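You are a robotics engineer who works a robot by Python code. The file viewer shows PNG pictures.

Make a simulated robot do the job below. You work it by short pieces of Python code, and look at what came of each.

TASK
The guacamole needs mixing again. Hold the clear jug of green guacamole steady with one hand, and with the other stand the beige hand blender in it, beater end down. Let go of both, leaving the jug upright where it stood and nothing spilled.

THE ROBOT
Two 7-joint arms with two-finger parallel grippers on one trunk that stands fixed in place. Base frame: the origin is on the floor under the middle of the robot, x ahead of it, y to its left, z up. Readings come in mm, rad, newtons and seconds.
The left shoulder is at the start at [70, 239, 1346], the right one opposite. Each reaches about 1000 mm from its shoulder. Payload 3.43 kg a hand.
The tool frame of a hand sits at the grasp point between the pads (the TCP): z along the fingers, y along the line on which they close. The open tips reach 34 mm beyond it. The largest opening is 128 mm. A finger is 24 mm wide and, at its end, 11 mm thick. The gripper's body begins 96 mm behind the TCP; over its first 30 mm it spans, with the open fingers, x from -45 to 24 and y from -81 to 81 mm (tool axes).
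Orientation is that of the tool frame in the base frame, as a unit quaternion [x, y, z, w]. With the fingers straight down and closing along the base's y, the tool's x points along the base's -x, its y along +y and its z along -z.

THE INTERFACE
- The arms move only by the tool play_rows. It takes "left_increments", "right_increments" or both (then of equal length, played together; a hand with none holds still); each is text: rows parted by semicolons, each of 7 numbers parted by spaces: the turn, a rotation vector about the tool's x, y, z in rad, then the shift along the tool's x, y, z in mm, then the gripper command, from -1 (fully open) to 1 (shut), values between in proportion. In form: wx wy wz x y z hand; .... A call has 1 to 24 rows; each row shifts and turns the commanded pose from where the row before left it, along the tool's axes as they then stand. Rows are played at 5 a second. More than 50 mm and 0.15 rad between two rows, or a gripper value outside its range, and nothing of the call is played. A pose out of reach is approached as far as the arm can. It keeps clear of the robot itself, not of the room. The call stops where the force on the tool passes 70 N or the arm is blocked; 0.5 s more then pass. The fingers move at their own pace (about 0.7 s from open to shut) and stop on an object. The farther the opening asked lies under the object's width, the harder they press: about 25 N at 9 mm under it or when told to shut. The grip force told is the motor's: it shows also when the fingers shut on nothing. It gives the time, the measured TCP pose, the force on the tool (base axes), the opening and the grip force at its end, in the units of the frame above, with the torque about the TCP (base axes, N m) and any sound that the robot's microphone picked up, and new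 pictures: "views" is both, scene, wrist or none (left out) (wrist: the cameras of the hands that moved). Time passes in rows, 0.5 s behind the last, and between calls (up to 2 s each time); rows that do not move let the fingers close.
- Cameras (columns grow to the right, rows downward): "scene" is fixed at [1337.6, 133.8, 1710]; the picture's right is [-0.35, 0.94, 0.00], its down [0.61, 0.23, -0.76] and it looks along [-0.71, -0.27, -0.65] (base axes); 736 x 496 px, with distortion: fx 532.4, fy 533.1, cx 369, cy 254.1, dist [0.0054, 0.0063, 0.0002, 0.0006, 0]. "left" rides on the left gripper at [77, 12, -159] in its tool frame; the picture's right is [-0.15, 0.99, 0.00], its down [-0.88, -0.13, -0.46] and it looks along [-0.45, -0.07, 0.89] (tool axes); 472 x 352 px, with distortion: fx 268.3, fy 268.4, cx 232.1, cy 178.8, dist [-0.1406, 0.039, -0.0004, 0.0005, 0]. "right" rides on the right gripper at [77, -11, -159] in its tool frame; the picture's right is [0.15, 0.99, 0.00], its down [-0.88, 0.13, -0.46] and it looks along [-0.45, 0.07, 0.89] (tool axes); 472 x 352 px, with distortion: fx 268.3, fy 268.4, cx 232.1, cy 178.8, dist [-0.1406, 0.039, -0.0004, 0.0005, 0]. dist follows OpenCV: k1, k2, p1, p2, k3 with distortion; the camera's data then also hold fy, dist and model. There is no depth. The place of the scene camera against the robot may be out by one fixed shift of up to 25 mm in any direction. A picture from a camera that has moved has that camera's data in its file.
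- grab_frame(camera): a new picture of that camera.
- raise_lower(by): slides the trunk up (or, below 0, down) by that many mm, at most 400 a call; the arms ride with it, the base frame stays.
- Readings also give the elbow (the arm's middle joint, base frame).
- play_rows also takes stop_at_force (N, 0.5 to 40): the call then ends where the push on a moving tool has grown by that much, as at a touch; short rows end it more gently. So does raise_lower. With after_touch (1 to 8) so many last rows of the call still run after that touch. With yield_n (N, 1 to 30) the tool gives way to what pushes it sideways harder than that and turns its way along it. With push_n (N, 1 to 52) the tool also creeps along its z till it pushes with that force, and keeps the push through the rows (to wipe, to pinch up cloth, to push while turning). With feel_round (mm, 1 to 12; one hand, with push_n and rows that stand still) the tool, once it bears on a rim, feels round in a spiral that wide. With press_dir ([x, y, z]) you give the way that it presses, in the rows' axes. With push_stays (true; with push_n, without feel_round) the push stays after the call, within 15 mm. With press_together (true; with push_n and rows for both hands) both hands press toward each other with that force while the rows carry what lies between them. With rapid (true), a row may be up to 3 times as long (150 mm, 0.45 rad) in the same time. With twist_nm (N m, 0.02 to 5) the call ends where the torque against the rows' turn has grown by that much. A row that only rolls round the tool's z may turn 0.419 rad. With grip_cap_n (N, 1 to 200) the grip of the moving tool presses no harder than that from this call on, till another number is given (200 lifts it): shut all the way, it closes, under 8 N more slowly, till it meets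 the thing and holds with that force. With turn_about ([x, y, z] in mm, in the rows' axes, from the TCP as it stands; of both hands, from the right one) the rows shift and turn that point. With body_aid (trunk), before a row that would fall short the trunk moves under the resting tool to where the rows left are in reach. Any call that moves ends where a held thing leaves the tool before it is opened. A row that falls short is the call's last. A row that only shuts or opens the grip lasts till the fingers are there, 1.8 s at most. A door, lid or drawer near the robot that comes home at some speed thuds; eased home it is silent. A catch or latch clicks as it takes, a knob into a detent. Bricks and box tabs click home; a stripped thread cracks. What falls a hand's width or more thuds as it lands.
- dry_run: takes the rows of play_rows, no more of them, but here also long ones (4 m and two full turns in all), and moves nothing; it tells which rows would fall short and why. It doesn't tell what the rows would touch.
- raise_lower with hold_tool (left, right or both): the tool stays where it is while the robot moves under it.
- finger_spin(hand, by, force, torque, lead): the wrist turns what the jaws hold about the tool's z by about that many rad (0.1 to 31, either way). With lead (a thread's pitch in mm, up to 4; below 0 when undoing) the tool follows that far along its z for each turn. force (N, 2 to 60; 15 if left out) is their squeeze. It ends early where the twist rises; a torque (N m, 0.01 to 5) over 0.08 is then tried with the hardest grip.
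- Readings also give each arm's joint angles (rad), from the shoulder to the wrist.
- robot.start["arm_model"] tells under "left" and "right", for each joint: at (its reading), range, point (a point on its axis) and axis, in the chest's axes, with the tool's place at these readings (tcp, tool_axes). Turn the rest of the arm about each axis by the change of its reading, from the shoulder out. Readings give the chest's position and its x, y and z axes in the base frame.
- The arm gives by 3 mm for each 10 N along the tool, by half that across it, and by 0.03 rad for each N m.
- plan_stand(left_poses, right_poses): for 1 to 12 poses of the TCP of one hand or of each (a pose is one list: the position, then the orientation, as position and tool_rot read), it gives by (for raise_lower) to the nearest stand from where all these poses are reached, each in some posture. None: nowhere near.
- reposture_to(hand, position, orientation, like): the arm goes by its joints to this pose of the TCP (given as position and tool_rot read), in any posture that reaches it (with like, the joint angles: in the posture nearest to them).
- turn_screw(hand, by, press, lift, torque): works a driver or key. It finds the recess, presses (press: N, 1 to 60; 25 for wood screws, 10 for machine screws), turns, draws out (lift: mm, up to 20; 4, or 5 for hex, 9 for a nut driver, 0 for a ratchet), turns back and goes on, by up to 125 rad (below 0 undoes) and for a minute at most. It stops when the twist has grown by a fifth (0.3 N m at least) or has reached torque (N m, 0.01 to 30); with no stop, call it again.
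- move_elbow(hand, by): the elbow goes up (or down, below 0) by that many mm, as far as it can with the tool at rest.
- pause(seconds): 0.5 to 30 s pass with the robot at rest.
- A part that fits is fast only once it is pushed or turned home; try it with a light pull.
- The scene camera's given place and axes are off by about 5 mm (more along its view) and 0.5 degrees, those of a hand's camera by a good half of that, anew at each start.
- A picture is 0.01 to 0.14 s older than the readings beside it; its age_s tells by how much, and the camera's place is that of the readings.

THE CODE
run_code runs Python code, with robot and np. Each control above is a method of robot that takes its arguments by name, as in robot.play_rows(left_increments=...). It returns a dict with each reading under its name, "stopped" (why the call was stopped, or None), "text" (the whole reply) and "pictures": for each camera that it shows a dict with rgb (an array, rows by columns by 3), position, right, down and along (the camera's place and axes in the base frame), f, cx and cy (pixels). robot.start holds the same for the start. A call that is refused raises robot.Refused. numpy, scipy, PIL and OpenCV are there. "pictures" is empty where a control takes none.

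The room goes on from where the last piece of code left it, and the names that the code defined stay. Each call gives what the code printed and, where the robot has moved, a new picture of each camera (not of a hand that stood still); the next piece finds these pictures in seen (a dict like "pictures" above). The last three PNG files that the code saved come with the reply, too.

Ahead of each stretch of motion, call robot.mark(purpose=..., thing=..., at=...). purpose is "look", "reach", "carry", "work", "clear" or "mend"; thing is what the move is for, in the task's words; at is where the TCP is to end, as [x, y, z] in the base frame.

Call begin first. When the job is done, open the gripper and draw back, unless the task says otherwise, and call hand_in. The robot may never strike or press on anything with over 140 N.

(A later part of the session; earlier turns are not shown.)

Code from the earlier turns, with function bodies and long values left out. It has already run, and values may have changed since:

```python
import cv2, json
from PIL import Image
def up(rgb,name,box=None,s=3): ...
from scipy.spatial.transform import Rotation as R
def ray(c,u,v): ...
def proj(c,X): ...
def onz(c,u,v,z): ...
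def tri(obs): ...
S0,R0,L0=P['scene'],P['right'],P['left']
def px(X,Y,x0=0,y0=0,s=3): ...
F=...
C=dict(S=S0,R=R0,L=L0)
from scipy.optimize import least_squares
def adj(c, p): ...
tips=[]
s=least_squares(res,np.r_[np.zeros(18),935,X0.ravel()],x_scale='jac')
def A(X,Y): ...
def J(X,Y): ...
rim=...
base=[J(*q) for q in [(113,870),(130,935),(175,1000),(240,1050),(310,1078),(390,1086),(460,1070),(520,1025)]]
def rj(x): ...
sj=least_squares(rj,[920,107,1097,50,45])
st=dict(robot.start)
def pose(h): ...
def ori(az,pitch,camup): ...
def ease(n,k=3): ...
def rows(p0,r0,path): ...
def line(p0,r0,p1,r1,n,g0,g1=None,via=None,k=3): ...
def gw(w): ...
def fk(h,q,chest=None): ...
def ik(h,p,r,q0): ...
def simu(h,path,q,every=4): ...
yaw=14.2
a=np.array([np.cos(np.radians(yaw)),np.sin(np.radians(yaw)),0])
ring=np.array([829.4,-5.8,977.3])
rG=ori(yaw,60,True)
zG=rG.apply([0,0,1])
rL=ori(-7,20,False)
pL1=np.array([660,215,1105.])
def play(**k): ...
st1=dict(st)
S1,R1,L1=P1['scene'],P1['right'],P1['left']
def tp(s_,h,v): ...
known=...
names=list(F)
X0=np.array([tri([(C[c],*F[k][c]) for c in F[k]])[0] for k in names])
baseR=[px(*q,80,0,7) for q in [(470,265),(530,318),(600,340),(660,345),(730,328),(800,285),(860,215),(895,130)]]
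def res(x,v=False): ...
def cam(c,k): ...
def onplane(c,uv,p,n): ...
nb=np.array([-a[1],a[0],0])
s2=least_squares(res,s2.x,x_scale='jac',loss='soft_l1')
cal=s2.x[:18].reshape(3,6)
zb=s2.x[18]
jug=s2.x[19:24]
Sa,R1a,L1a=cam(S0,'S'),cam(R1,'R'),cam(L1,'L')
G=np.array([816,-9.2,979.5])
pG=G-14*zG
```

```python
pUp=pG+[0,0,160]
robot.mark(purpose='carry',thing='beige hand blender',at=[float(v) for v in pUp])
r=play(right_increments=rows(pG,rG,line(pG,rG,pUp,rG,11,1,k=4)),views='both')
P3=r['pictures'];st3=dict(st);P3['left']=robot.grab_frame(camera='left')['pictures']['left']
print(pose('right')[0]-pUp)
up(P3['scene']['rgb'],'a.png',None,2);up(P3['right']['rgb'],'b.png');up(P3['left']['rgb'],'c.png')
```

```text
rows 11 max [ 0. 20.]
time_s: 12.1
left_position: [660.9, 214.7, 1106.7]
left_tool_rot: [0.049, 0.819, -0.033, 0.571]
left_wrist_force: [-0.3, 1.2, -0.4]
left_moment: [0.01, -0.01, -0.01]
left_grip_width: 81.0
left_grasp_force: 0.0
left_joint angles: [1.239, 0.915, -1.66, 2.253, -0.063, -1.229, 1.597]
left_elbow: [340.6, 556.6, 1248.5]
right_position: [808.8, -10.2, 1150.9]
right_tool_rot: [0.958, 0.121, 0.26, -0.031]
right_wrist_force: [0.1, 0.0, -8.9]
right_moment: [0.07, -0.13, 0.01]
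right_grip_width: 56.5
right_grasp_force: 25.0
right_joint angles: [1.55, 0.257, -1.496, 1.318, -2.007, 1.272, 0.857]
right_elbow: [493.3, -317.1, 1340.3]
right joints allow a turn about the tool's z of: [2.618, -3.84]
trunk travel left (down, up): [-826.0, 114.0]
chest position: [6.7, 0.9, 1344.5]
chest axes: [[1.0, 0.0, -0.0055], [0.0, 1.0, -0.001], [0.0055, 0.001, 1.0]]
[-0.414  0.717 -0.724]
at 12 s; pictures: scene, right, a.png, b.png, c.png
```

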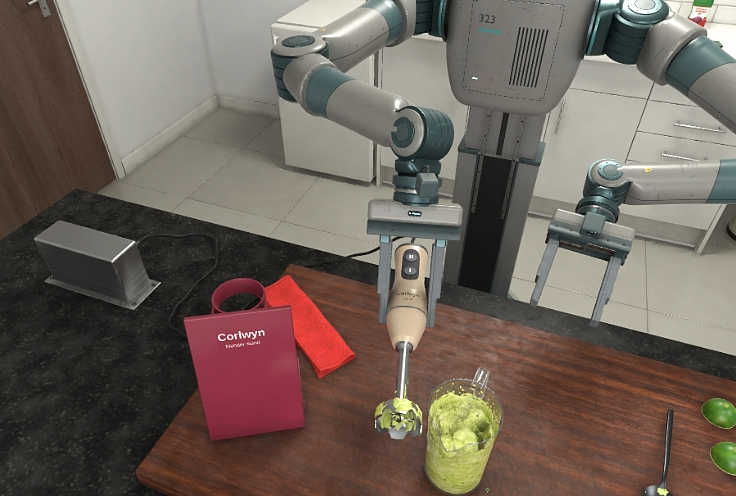

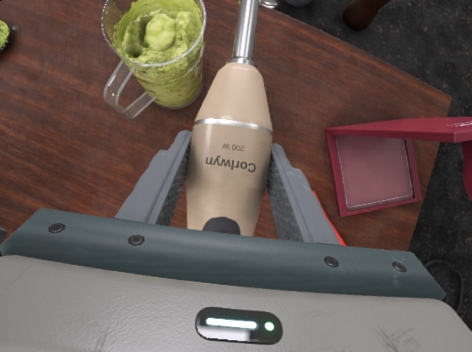

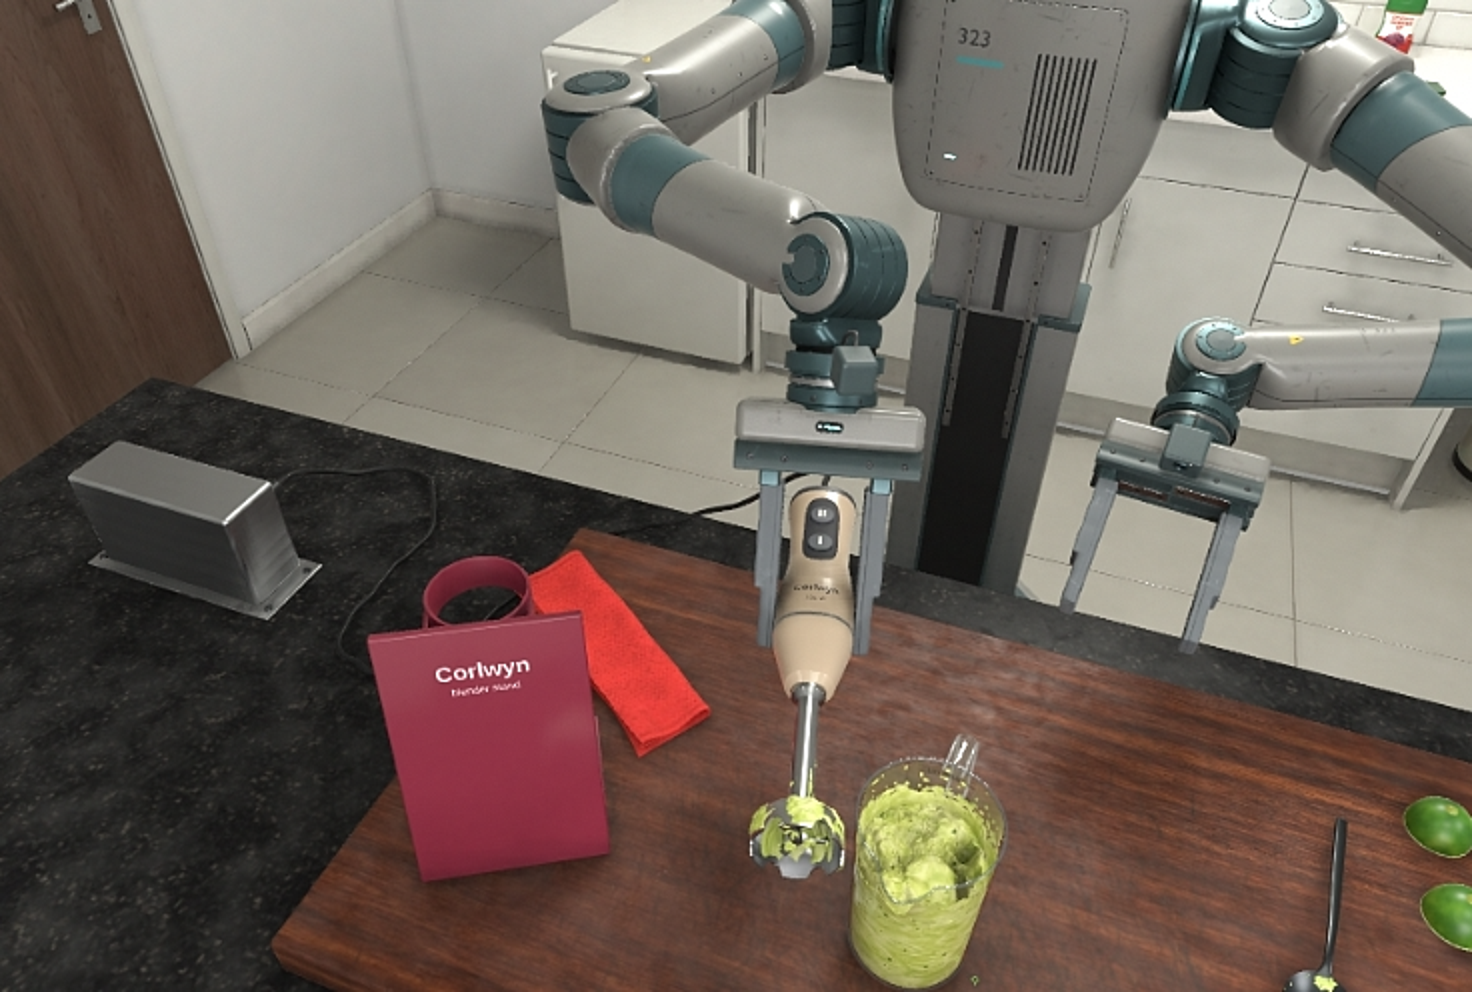

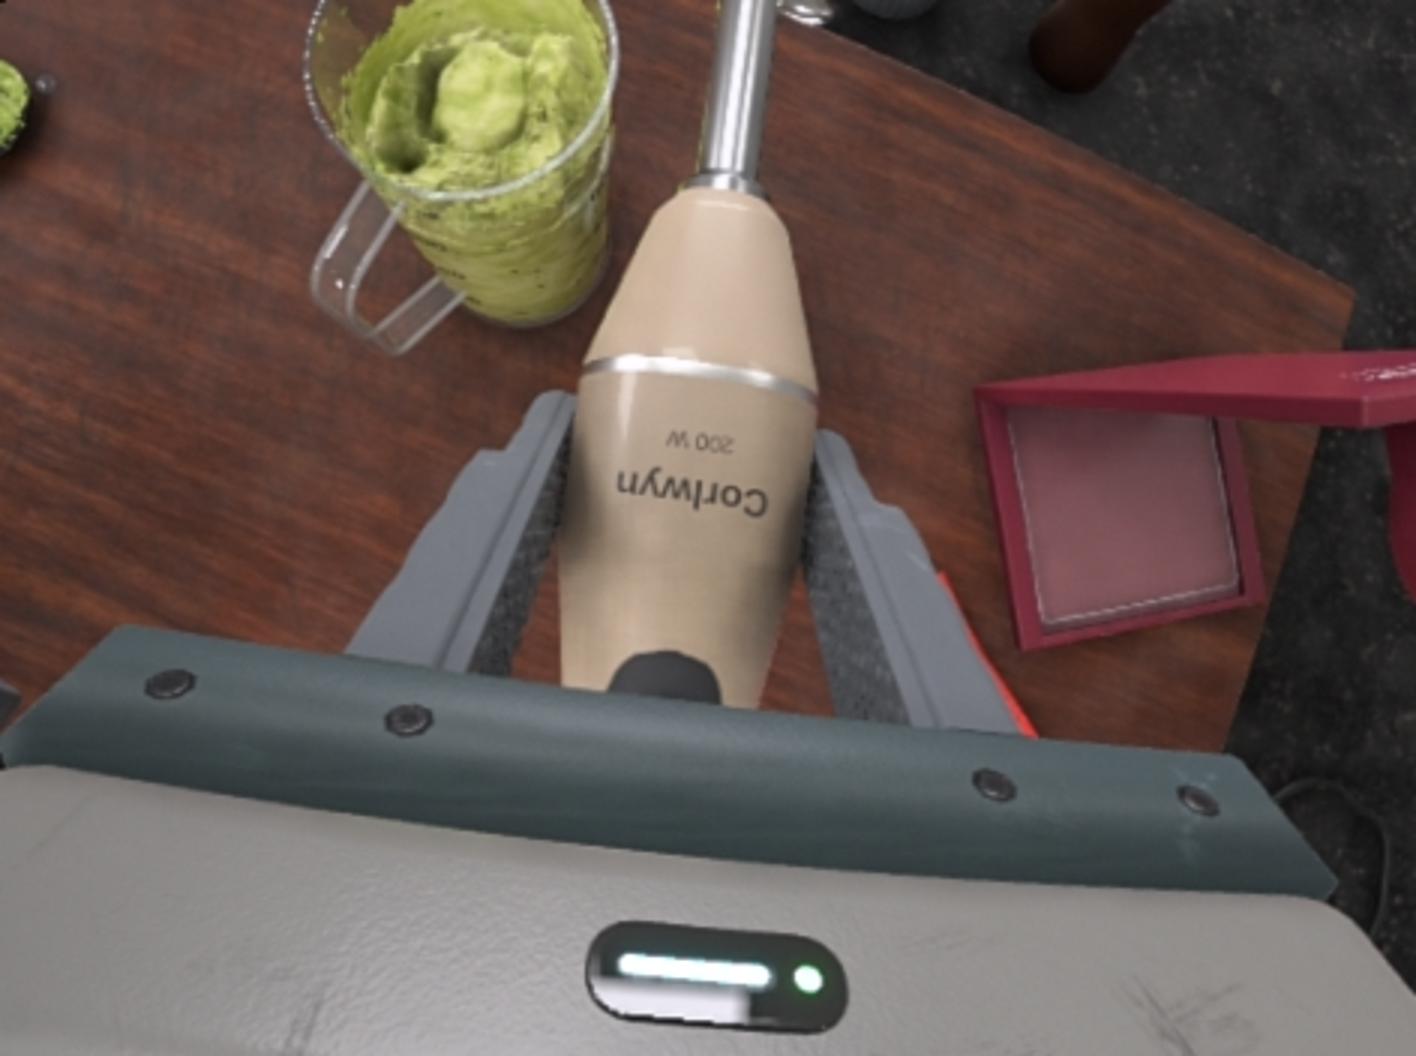

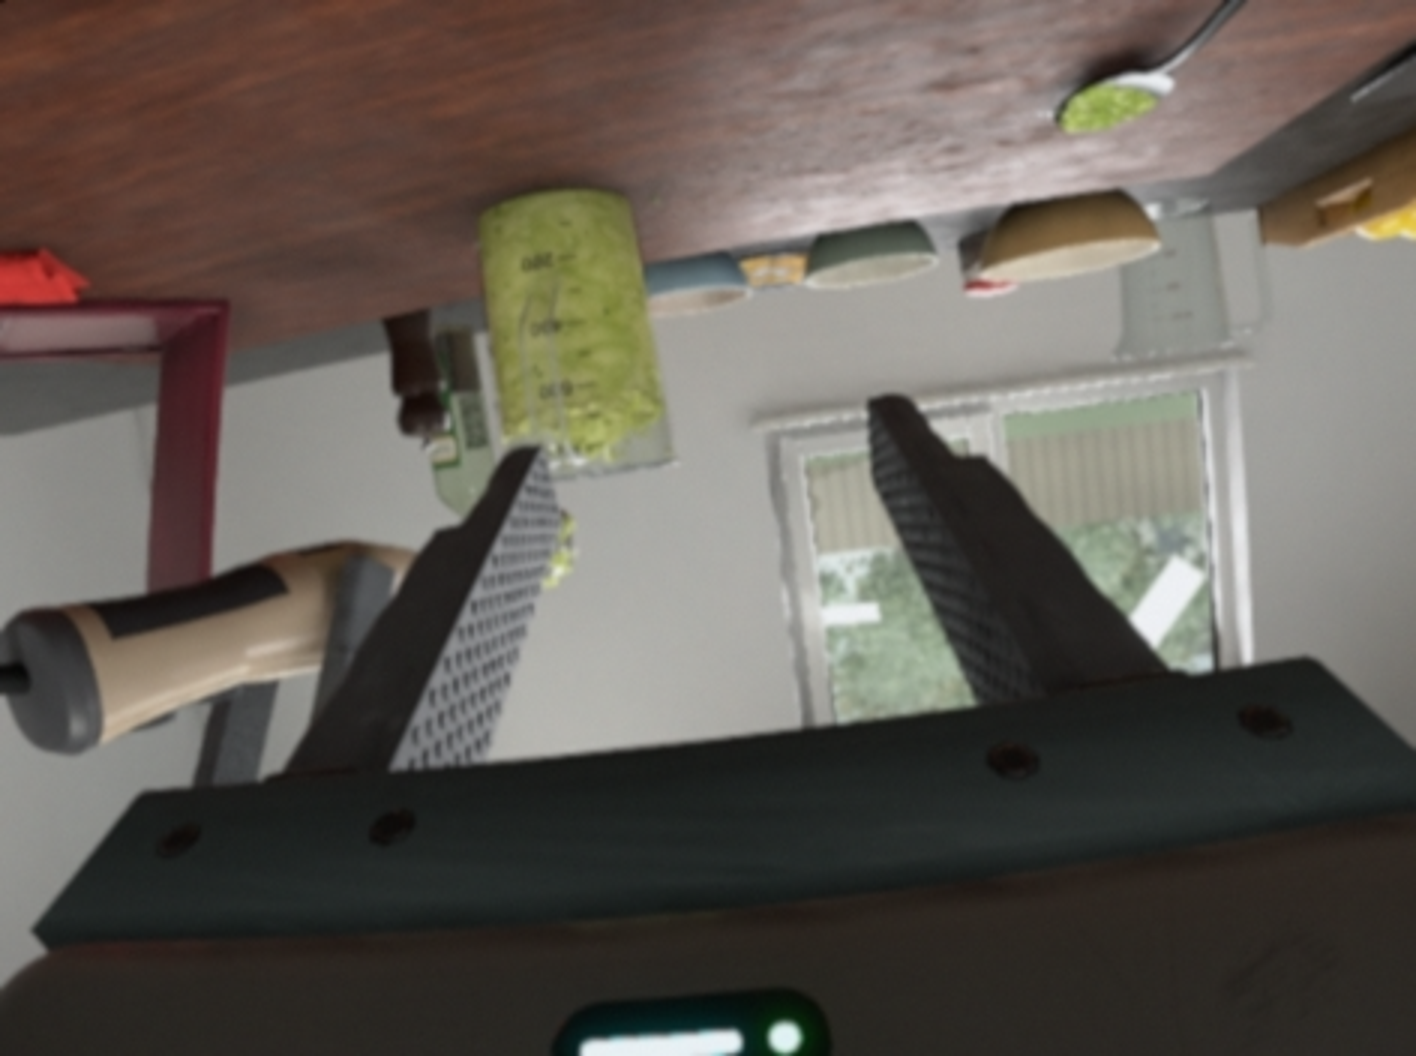

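```python
S3=cam(P3['scene'],'S');R3=cam(P3['right'],'R')
up(P3['scene']['rgb'],'a.png',(360,380,440,450),12)
zax=979.5+160.7
for q in [(749,845),(846,853)]: print(onz(S3,*px(*q,s=2),zax))
print('bottom tooth',onz(S3,*px(795,877,s=2),zax-29))
rimR=[px(*q) for q in [(312,30),(309,90),(332,140),(375,178),(450,196),(520,184),(580,140),(610,85),(612,25)]]
for z in (1096,1099,1102):
    pts=np.array([onz(R3,*q,z)[:2] for q in rimR]);sx=least_squares(lambda x:np.linalg.norm(pts-x[:2],axis=1)-x[2],[919,106,48]);print(z,sx.x)
print('handle',tri([(R3,*px(368,340)),(R1a,*px(245,252,80,0,7)),(L1a,*px(755,510,100,50,9))]),tri([(R3,*px(396,353)),(R1a,*px(322,292,80,0,7)),(L1a,*px(668,520,100,50,9))]))
```

```text
[1004.008   11.285 1140.2  ]
[ 988.468   66.701 1140.2  ]
bottom tooth [ 997.376   39.133 1111.2  ]
1096 [919.019 108.789  48.117]
1099 [917.36  107.376  47.499]
1102 [915.702 105.964  46.882]
handle (array([ 836. ,  124.6, 1026.1]), [1.5, 1.6, 0.5]) (array([ 834.9,  111.9, 1025.6]), [1.4, 1.4, 0.3])
at 12 s; pictures: a.png
```

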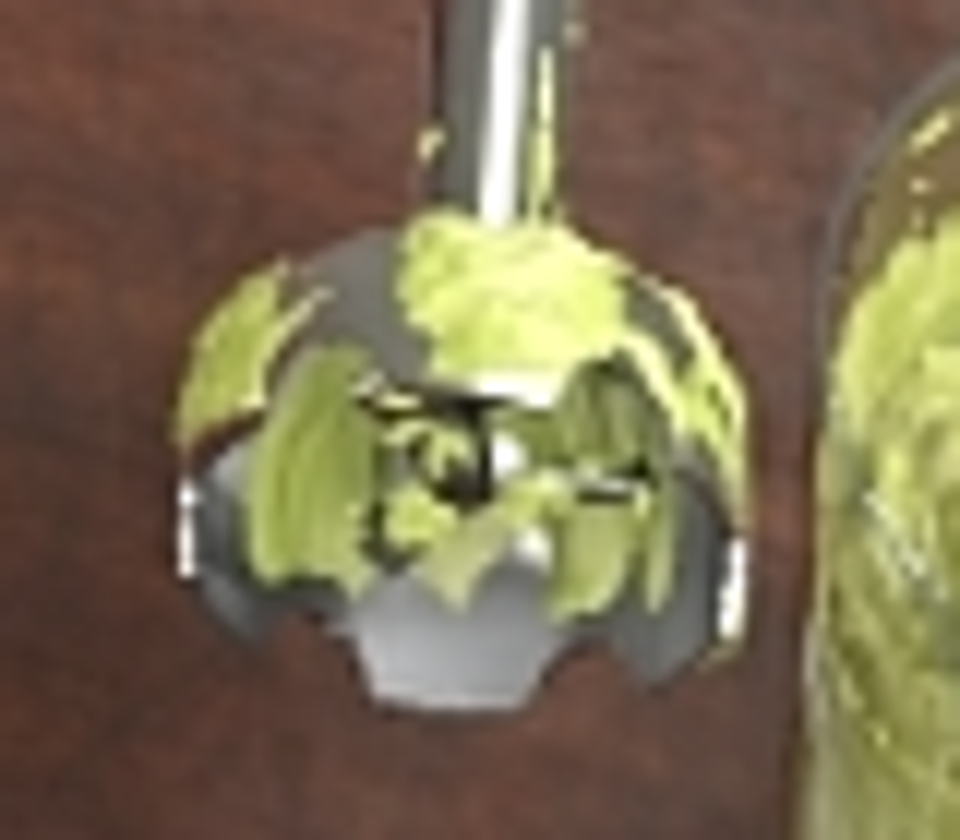

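```python
Bw=onz(S3,*px(461,559,360,380,12),zax);p3,r3=pose('right')
Gw=p3+r3.apply([0,0,(p3[2]-zax)/-r3.apply([0,0,1])[2]])
Bt=r3.inv().apply(Bw-p3);Gt=r3.inv().apply(Gw-p3);at=(Bt-Gt)/np.linalg.norm(Bt-Gt)
print(Bw,Gw,Bt,Gt,at,np.linalg.norm(Bt-Gt))
def upright(r,at):
    v=r.apply(at);w=np.cross(v,[0,0,-1]);return R.from_rotvec(w/np.linalg.norm(w)*np.arcsin(np.linalg.norm(w)))*r
rP0=ori(12,30,False);rP=upright(rP0,at);dr=(rP*rP0.inv()).as_rotvec()
JC=np.array([919.3,107.3])
pH=np.r_[JC,1099+30]-rP.apply(Bt);print(pH,dr)
via=np.array([pUp[0]+5,pUp[1]+5,pH[2]-5])
pc=[((1-t)**2*pUp+2*t*(1-t)*via+t*t*pH,R.from_rotvec(dr*t)*ori(yaw+(12-yaw)*t,60-30*t,True)*R.from_rotvec([0,0,-np.pi*t]),1) for t in np.cumsum(np.r_[.35,.7,np.ones(20),.7,.35])/22.1]
for p,r_,g in pc[1::2]: print(p.round(),(p+r_.apply(Bt)).round(),(p+r_.apply(Gt-135*at)).round())
rL2=ori(-7,10,False);pHd=np.array([826,118.8,1050.]);zL=rL2.apply([0,0,1]);pL2=pHd-60*zL
pl=line(pL1,rL,pL2,rL2,24,gw(80),gw(60),via=[675,150,1065])
# the left hand sets off a little later, once the blender is higher
pl=[(pL1,rL,gw(80))]*6+line(pL1,rL,pL2,rL2,18,gw(80),gw(60),via=[680,150,1065])
rr=rows(pUp,rG,pc);ll=rows(pL1,rL,pl)
print(robot.dry_run(left_increments=ll,right_increments=rr)['text'])
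pD=np.r_[JC,953]-rP.apply(Bt)
print(robot.dry_run(left_increments=rows(pL1,rL,pl[2::3]+[(pHd,rL2,1)]*4),right_increments=rows(pUp,rG,pc[2::3]+[(pH,rP,1),((pH+pD)/2,rP,1),(pD,rP,1),(pD,rP,-.6)]))['text'])
```

```text
[ 998.804   39.256 1140.2  ] [ 814.878   -8.685 1140.2  ] [164.035  -0.885 108.415] [ 0.     0.    12.398] [ 0.863 -0.005  0.505] 190.0719651949605
[ 908.84   105.047 1325.335] [0.003 0.007 0.   ]
[ 810.  -10. 1167.] [ 993.   62. 1159.] [ 691.  -59. 1155.]
[ 812.   -8. 1195.] [ 974.  104. 1189.] [ 709.  -84. 1182.]
[ 816.   -3. 1220.] [ 949.  141. 1207.] [ 734. -102. 1212.]
[ 822.    3. 1243.] [ 922.  170. 1215.] [ 763. -112. 1246.]
[ 828.   11. 1262.] [ 895.  189. 1213.] [ 795. -112. 1282.]
[ 837.   21. 1279.] [ 873.  198. 1202.] [ 825. -102. 1319.]
[ 846.   32. 1294.] [ 858.  196. 1186.] [ 853.  -81. 1356.]
[ 858.   45. 1305.] [ 853.  186. 1168.] [ 877.  -51. 1389.]
[ 870.   60. 1315.] [ 858.  168. 1150.] [ 895.  -13. 1418.]
[ 884.   76. 1321.] [ 875.  145. 1137.] [ 908.   32. 1440.]
[ 900.   95. 1324.] [ 902.  120. 1129.] [ 917.   81. 1452.]
[ 909.  105. 1325.] [ 919.  107. 1129.] [ 919.  107. 1454.]
rows 24 max [ 0.143 14.31 ]
rows 24 max [ 0.011 10.756]
every row is in reach
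rows 12 max [ 0.033 60.   ]
rows 12 max [ 0.429 88.   ]
every row is in reach
at 12 s; pictures: scene
```

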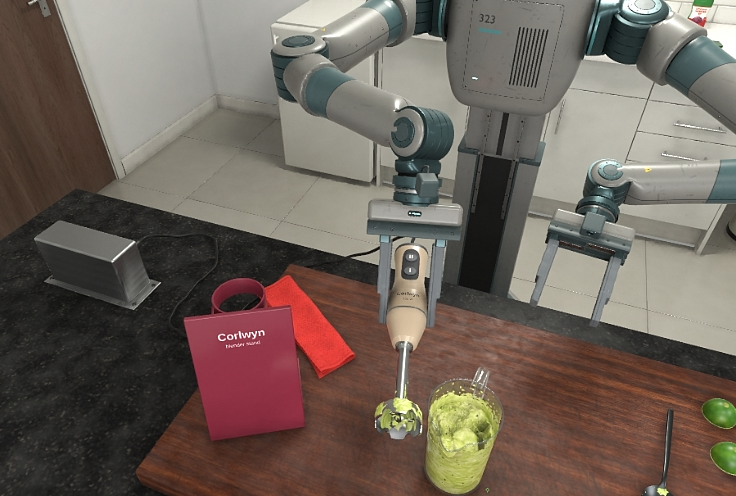

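```python
pH=np.r_[JC,1099+38]-rP.apply(Bt)
via=np.array([pUp[0]+5,pUp[1]+5,pH[2]-5])
pc=[((1-t)**2*pUp+2*t*(1-t)*via+t*t*pH,R.from_rotvec(dr*t)*ori(yaw+(12-yaw)*t,60-30*t,True)*R.from_rotvec([0,0,-np.pi*t]),1) for t in np.cumsum(np.r_[.35,.7,np.ones(20),.7,.35])/22.1]
robot.mark(purpose='carry',thing='beige hand blender',at=[float(v) for v in pH])
r=play(left_increments=ll,right_increments=rows(pUp,rG,pc),views='both')
P4=r['pictures'];st4=dict(st)
print(pose('right')[0]-pH,pose('right')[1].apply(at),tp(st,'right',Bt),pose('left')[0]-pL2)
up(P4['scene']['rgb'],'a.png',None,2);up(P4['right']['rgb'],'b.png');up(P4['left']['rgb'],'c.png')
```

```text
rows 24 max [ 0.143 14.979]
time_s: 17.9
left_position: [766.9, 125.9, 1061.6]
left_tool_rot: [0.045, 0.765, -0.039, 0.641]
left_wrist_force: [0.1, -0.4, 0.5]
left_moment: [0.0, -0.01, 0.01]
left_grip_width: 60.8
left_grasp_force: 0.0
left_joint angles: [1.143, 0.606, -1.644, 1.824, -0.337, -1.138, 1.724]
left_elbow: [406.9, 456.4, 1188.0]
right_position: [907.2, 107.0, 1333.6]
right_tool_rot: [-0.089, 0.862, 0.055, 0.496]
right_wrist_force: [0.0, -0.2, -9.9]
right_moment: [0.07, 0.11, -0.02]
right_grip_width: 56.5
right_grasp_force: 25.1
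right_joint angles: [1.895, -0.035, -1.904, 0.988, -2.037, 0.812, -1.974]
right_elbow: [478.4, -196.4, 1473.1]
left joints allow a turn about the tool's z of: [5.411, -2.967]
right joints allow a turn about the tool's z of: [5.585, -1.047]
trunk travel left (down, up): [-826.0, 114.0]
chest position: [7.2, 1.8, 1345.7]
chest axes: [[1.0, 0.0, -0.0061], [0.0, 1.0, -0.0013], [0.0061, 0.0013, 1.0]]
[-1.64   1.953  0.265] [ 0.003  0.003 -1.   ] [ 918.302  109.767 1137.307] [-0.452 -0.101  1.181]
at 18 s; pictures: scene, right, left, a.png, b.png, c.png
```

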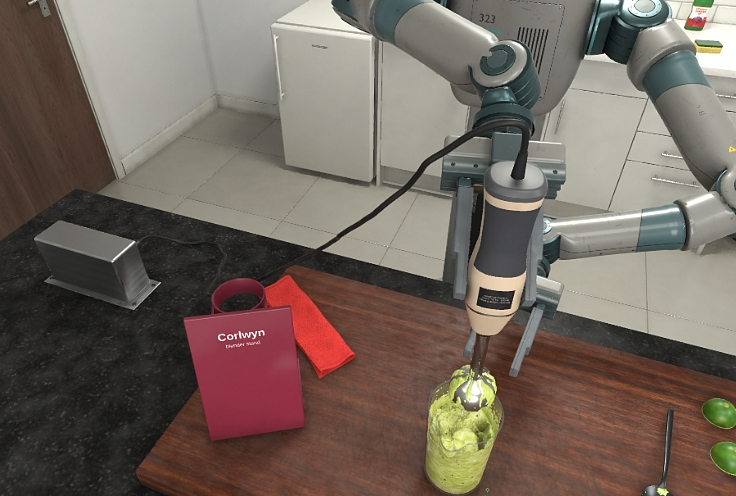

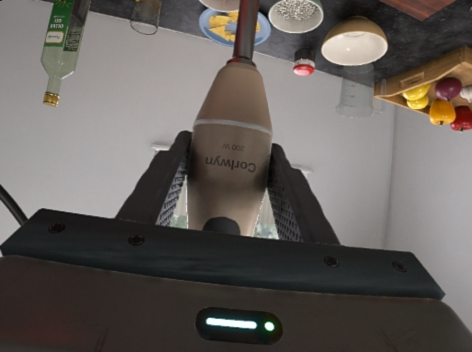

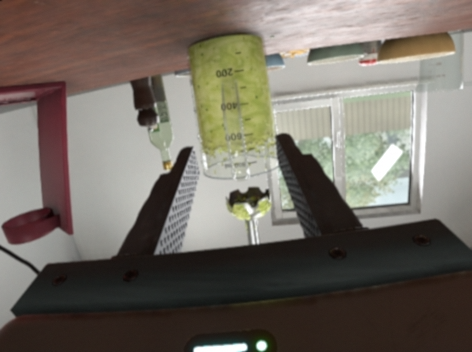

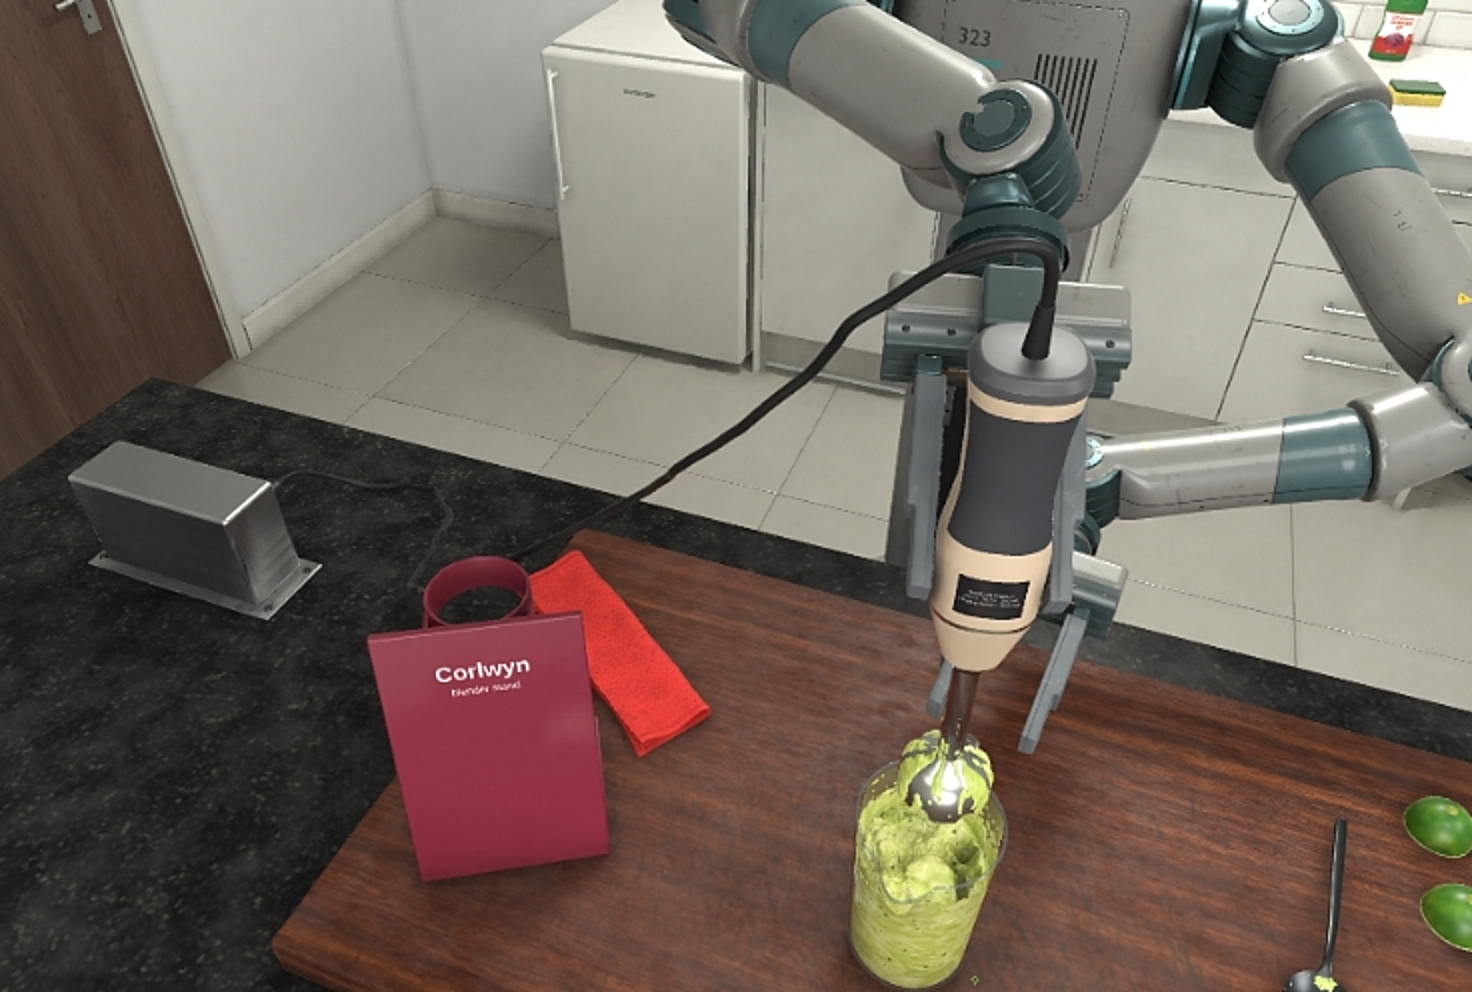

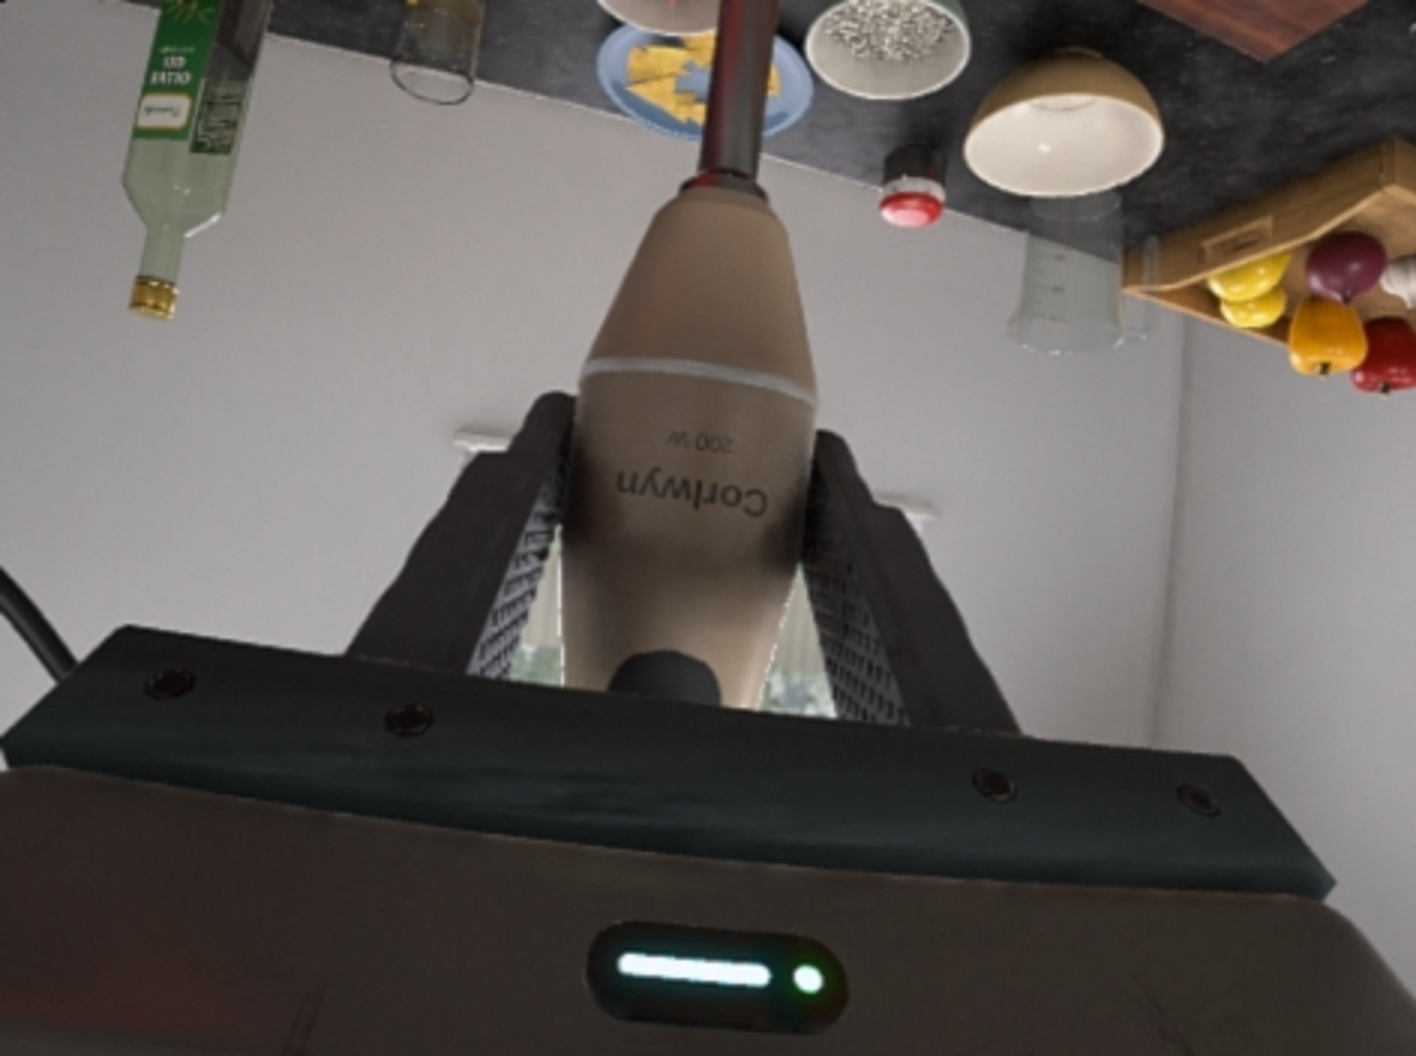

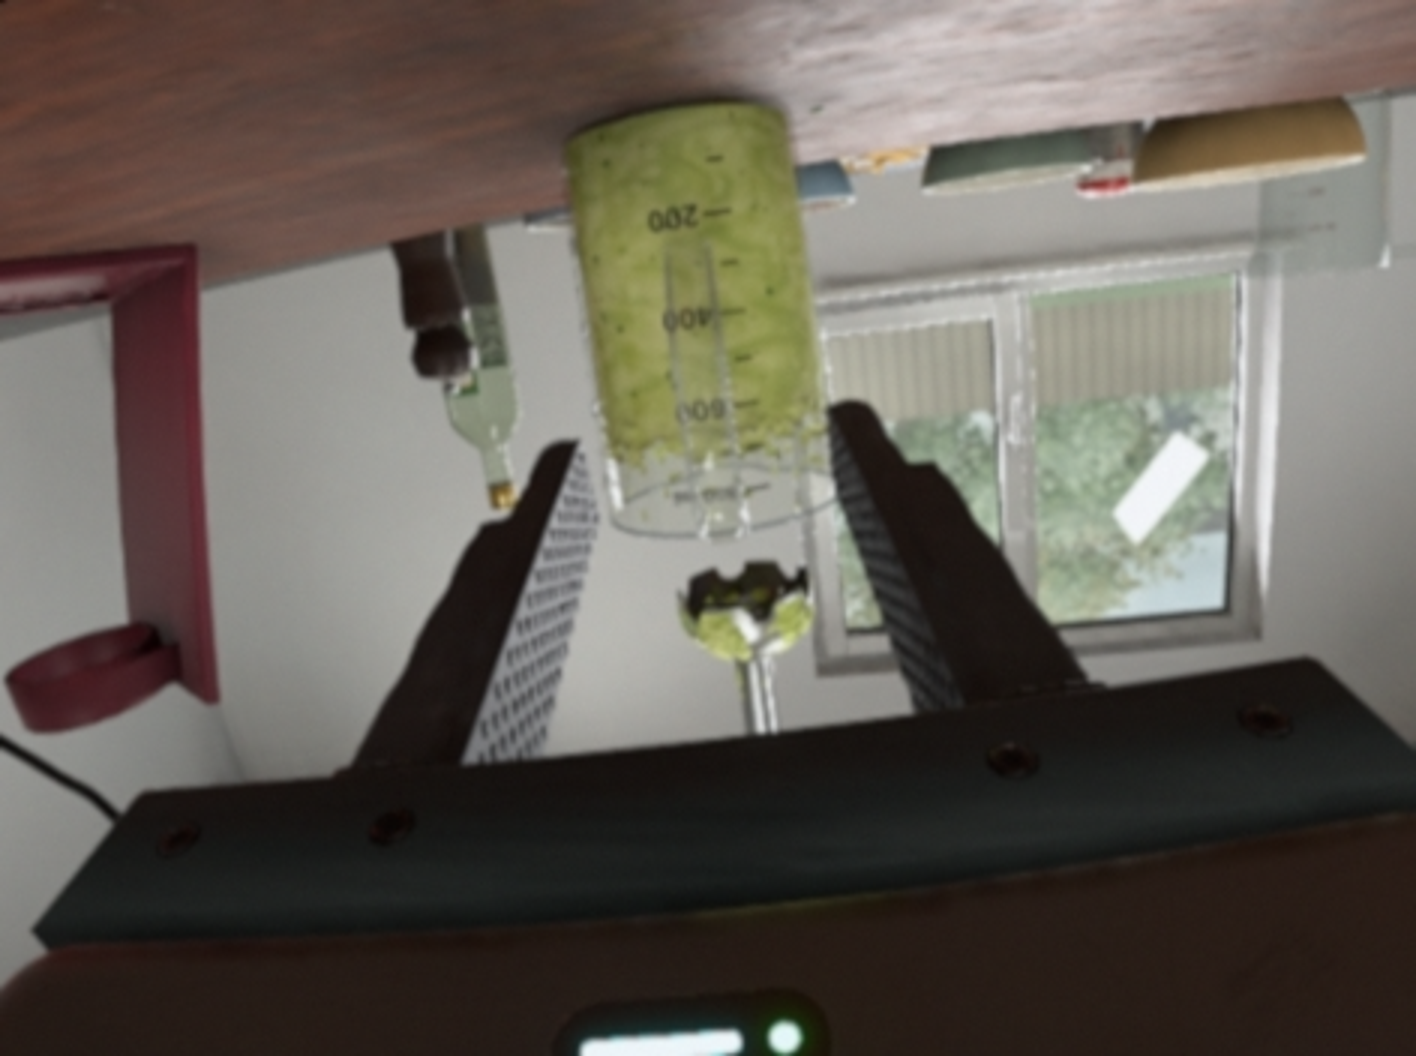

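```python
S4,L4,R4=cam(P4['scene'],'S'),cam(P4['left'],'L'),cam(P4['right'],'R')
for q in [(670,320),(719,316),(686,450),(739,443)]: print('handle',onplane(L4,px(*q),[835,0,0],np.array([1,0,0])))
print('bell',tri([(L4,*px(745,583)),(S4,*px(945,789,s=2))]))
def circ(c,r,n=60): t=np.linspace(0,2*np.pi,n);return np.array(c)+r*np.stack([np.cos(t),np.sin(t),0*t],1)
def over(c,curves,name,box,s):
    im=np.array(Image.fromarray(c['rgb']).crop(box).resize(((box[2]-box[0])*s,(box[3]-box[1])*s),Image.BICUBIC))
    for X,col in curves:
        p=(proj(c,X)-box[:2]+.5)*s-.5
        for q in p: cv2.circle(im,(int(round(q[0])),int(round(q[1]))),1,col,-1)
    Image.fromarray(im).save(name)
B=tp(st,'right',Bt);T=tp(st,'right',Gt-128*at)
cv=[(circ(B,29),(255,0,0)),(circ(T,27),(255,0,0)),(np.linspace(B,T+(T-B)*.1,80),(255,0,0)),(circ(np.r_[JC,1099],48.5),(0,0,255)),(circ(np.r_[JC,952],44),(0,0,255))]
over(S4,cv,'a.png',(400,110,580,496),4);over(L4,cv,'b.png',(160,20,320,260),5)
print('cord',tri([(R4,*px(35,620)),(S4,*px(845,328,s=2))]),tri([(R4,*px(35,620)),(S4,*px(810,375,s=2))]))
```

```text
handle [ 835.     109.422 1022.033]
handle [ 835.     123.724 1022.871]
handle [ 835.     108.423 1060.559]
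handle [ 835.     124.607 1060.25 ]
bell (array([ 919.9,  110.2, 1136. ]), [1.6, 1.6])
cord (array([ 825.3,    6.7, 1375.1]), [16.1, 16.1]) (array([ 862.7,   -5.1, 1373. ]), [7.5, 7.5])
at 18 s; pictures: a.png, b.png
```

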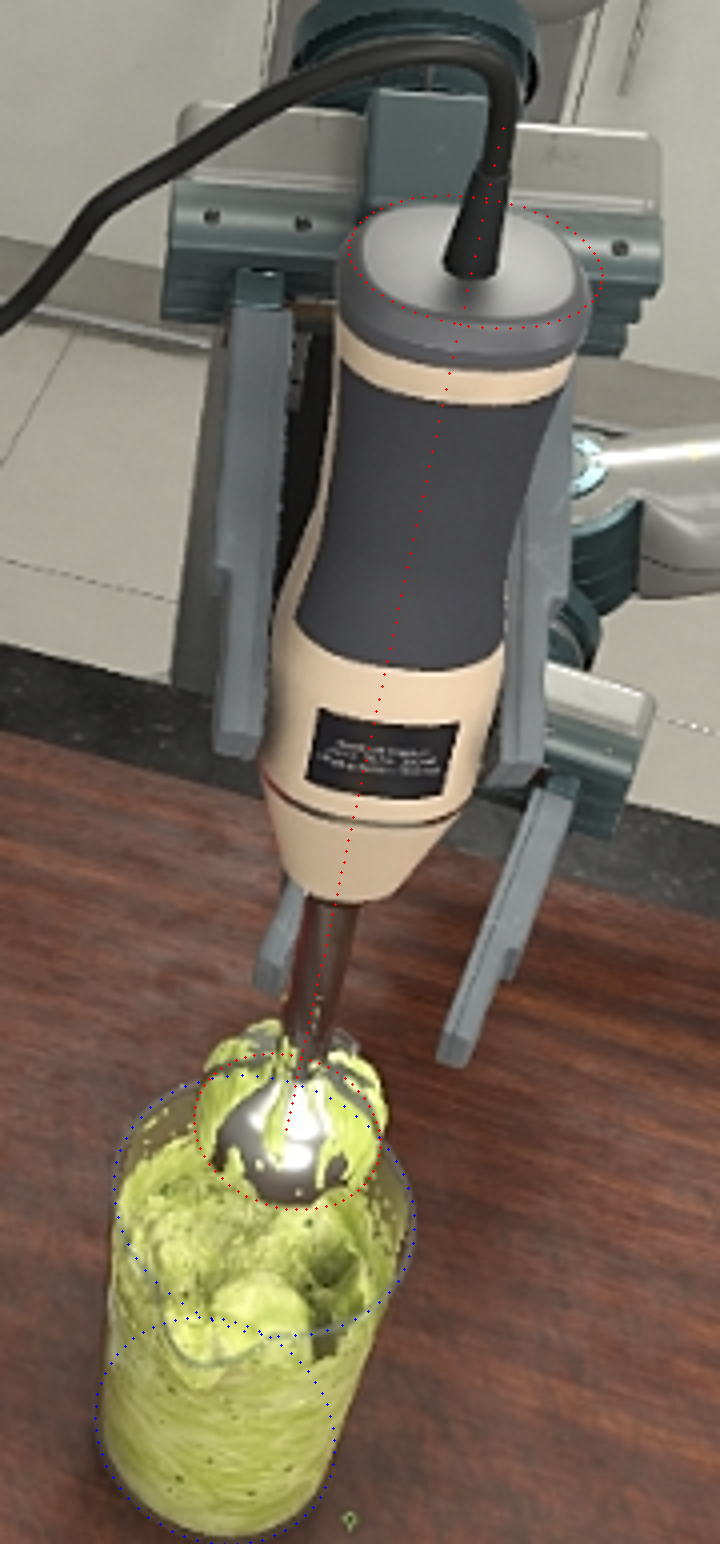

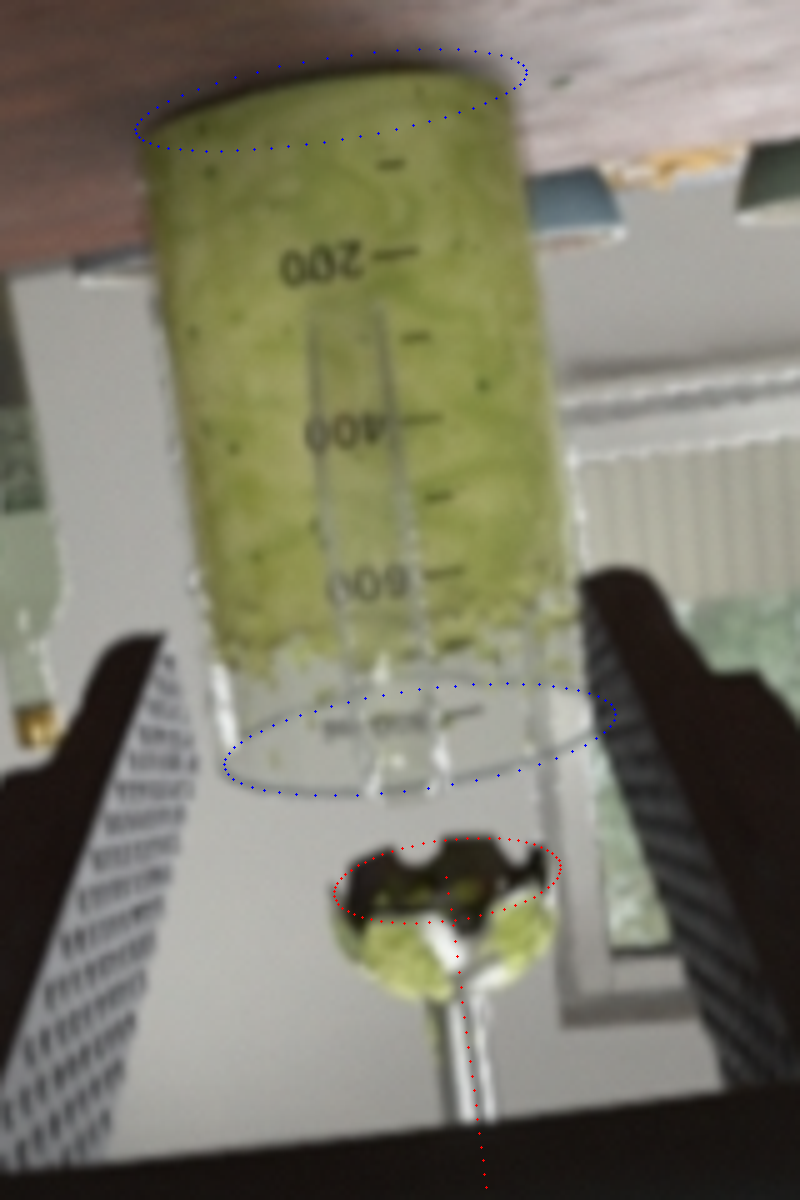

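```python
pHd=np.array([826,118.0,1050.])
robot.mark(purpose='reach',thing='clear jug of green guacamole',at=[float(v) for v in pHd])
path=line(pL2,rL2,pHd,rL2,7,gw(60),gw(36),k=2)+[(pHd,rL2,gw(24)),(pHd,rL2,gw(16)),(pHd,rL2,1),(pHd,rL2,1)]
r=play(left_increments=rows(pL2,rL2,path),views='both')
P5=r['pictures'];st5=dict(st)
print(pose('left')[0]-pHd)
S5,L5=cam(P5['scene'],'S'),cam(P5['left'],'L')
B=tp(st,'right',Bt);print(B)
cv=[(circ(B,29),(255,0,0)),(circ(np.r_[JC,1099],48.5),(0,0,255)),(circ(np.r_[JC,952],44),(0,0,255))]
over(S5,cv,'a.png',(400,280,580,496),5);over(L5,cv,'b.png',(100,0,380,270),4)
```

```text
rows 11 max [ 0.    10.017]
time_s: 20.9
left_position: [827.6, 118.8, 1051.5]
left_tool_rot: [0.044, 0.765, -0.037, 0.641]
left_wrist_force: [-0.2, -0.1, 1.2]
left_mean force: [0.03, -0.42, 0.22]
left_moment: [0.06, -0.05, 0.02]
left_grip_width: 13.9
left_grasp_force: 25.1
left_joint angles: [1.171, 0.522, -1.646, 1.599, -0.328, -0.998, 1.766]
left_elbow: [427.5, 423.9, 1193.3]
right_position: [906.3, 106.3, 1332.4]
right_tool_rot: [-0.088, 0.862, 0.054, 0.496]
right_wrist_force: [-1.1, -0.4, -9.8]
right_mean force: [-0.2, -0.42, -8.86]
right_moment: [0.08, 0.08, -0.06]
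right_grip_width: 56.5
right_grasp_force: 25.2
right_joint angles: [1.899, -0.031, -1.904, 0.993, -2.037, 0.813, -1.97]
right_elbow: [477.9, -194.8, 1472.0]
left joints allow a turn about the tool's z of: [5.411, -3.142]
trunk travel left (down, up): [-826.0, 114.0]
chest position: [8.3, 1.5, 1345.2]
chest axes: [[1.0, -0.0001, -0.0063], [0.0001, 1.0, -0.001], [0.0063, 0.001, 1.0]]
[1.6 0.8 1.5]
[ 917.422  108.893 1136.105]
at 21 s; pictures: scene, left, a.png, b.png
```

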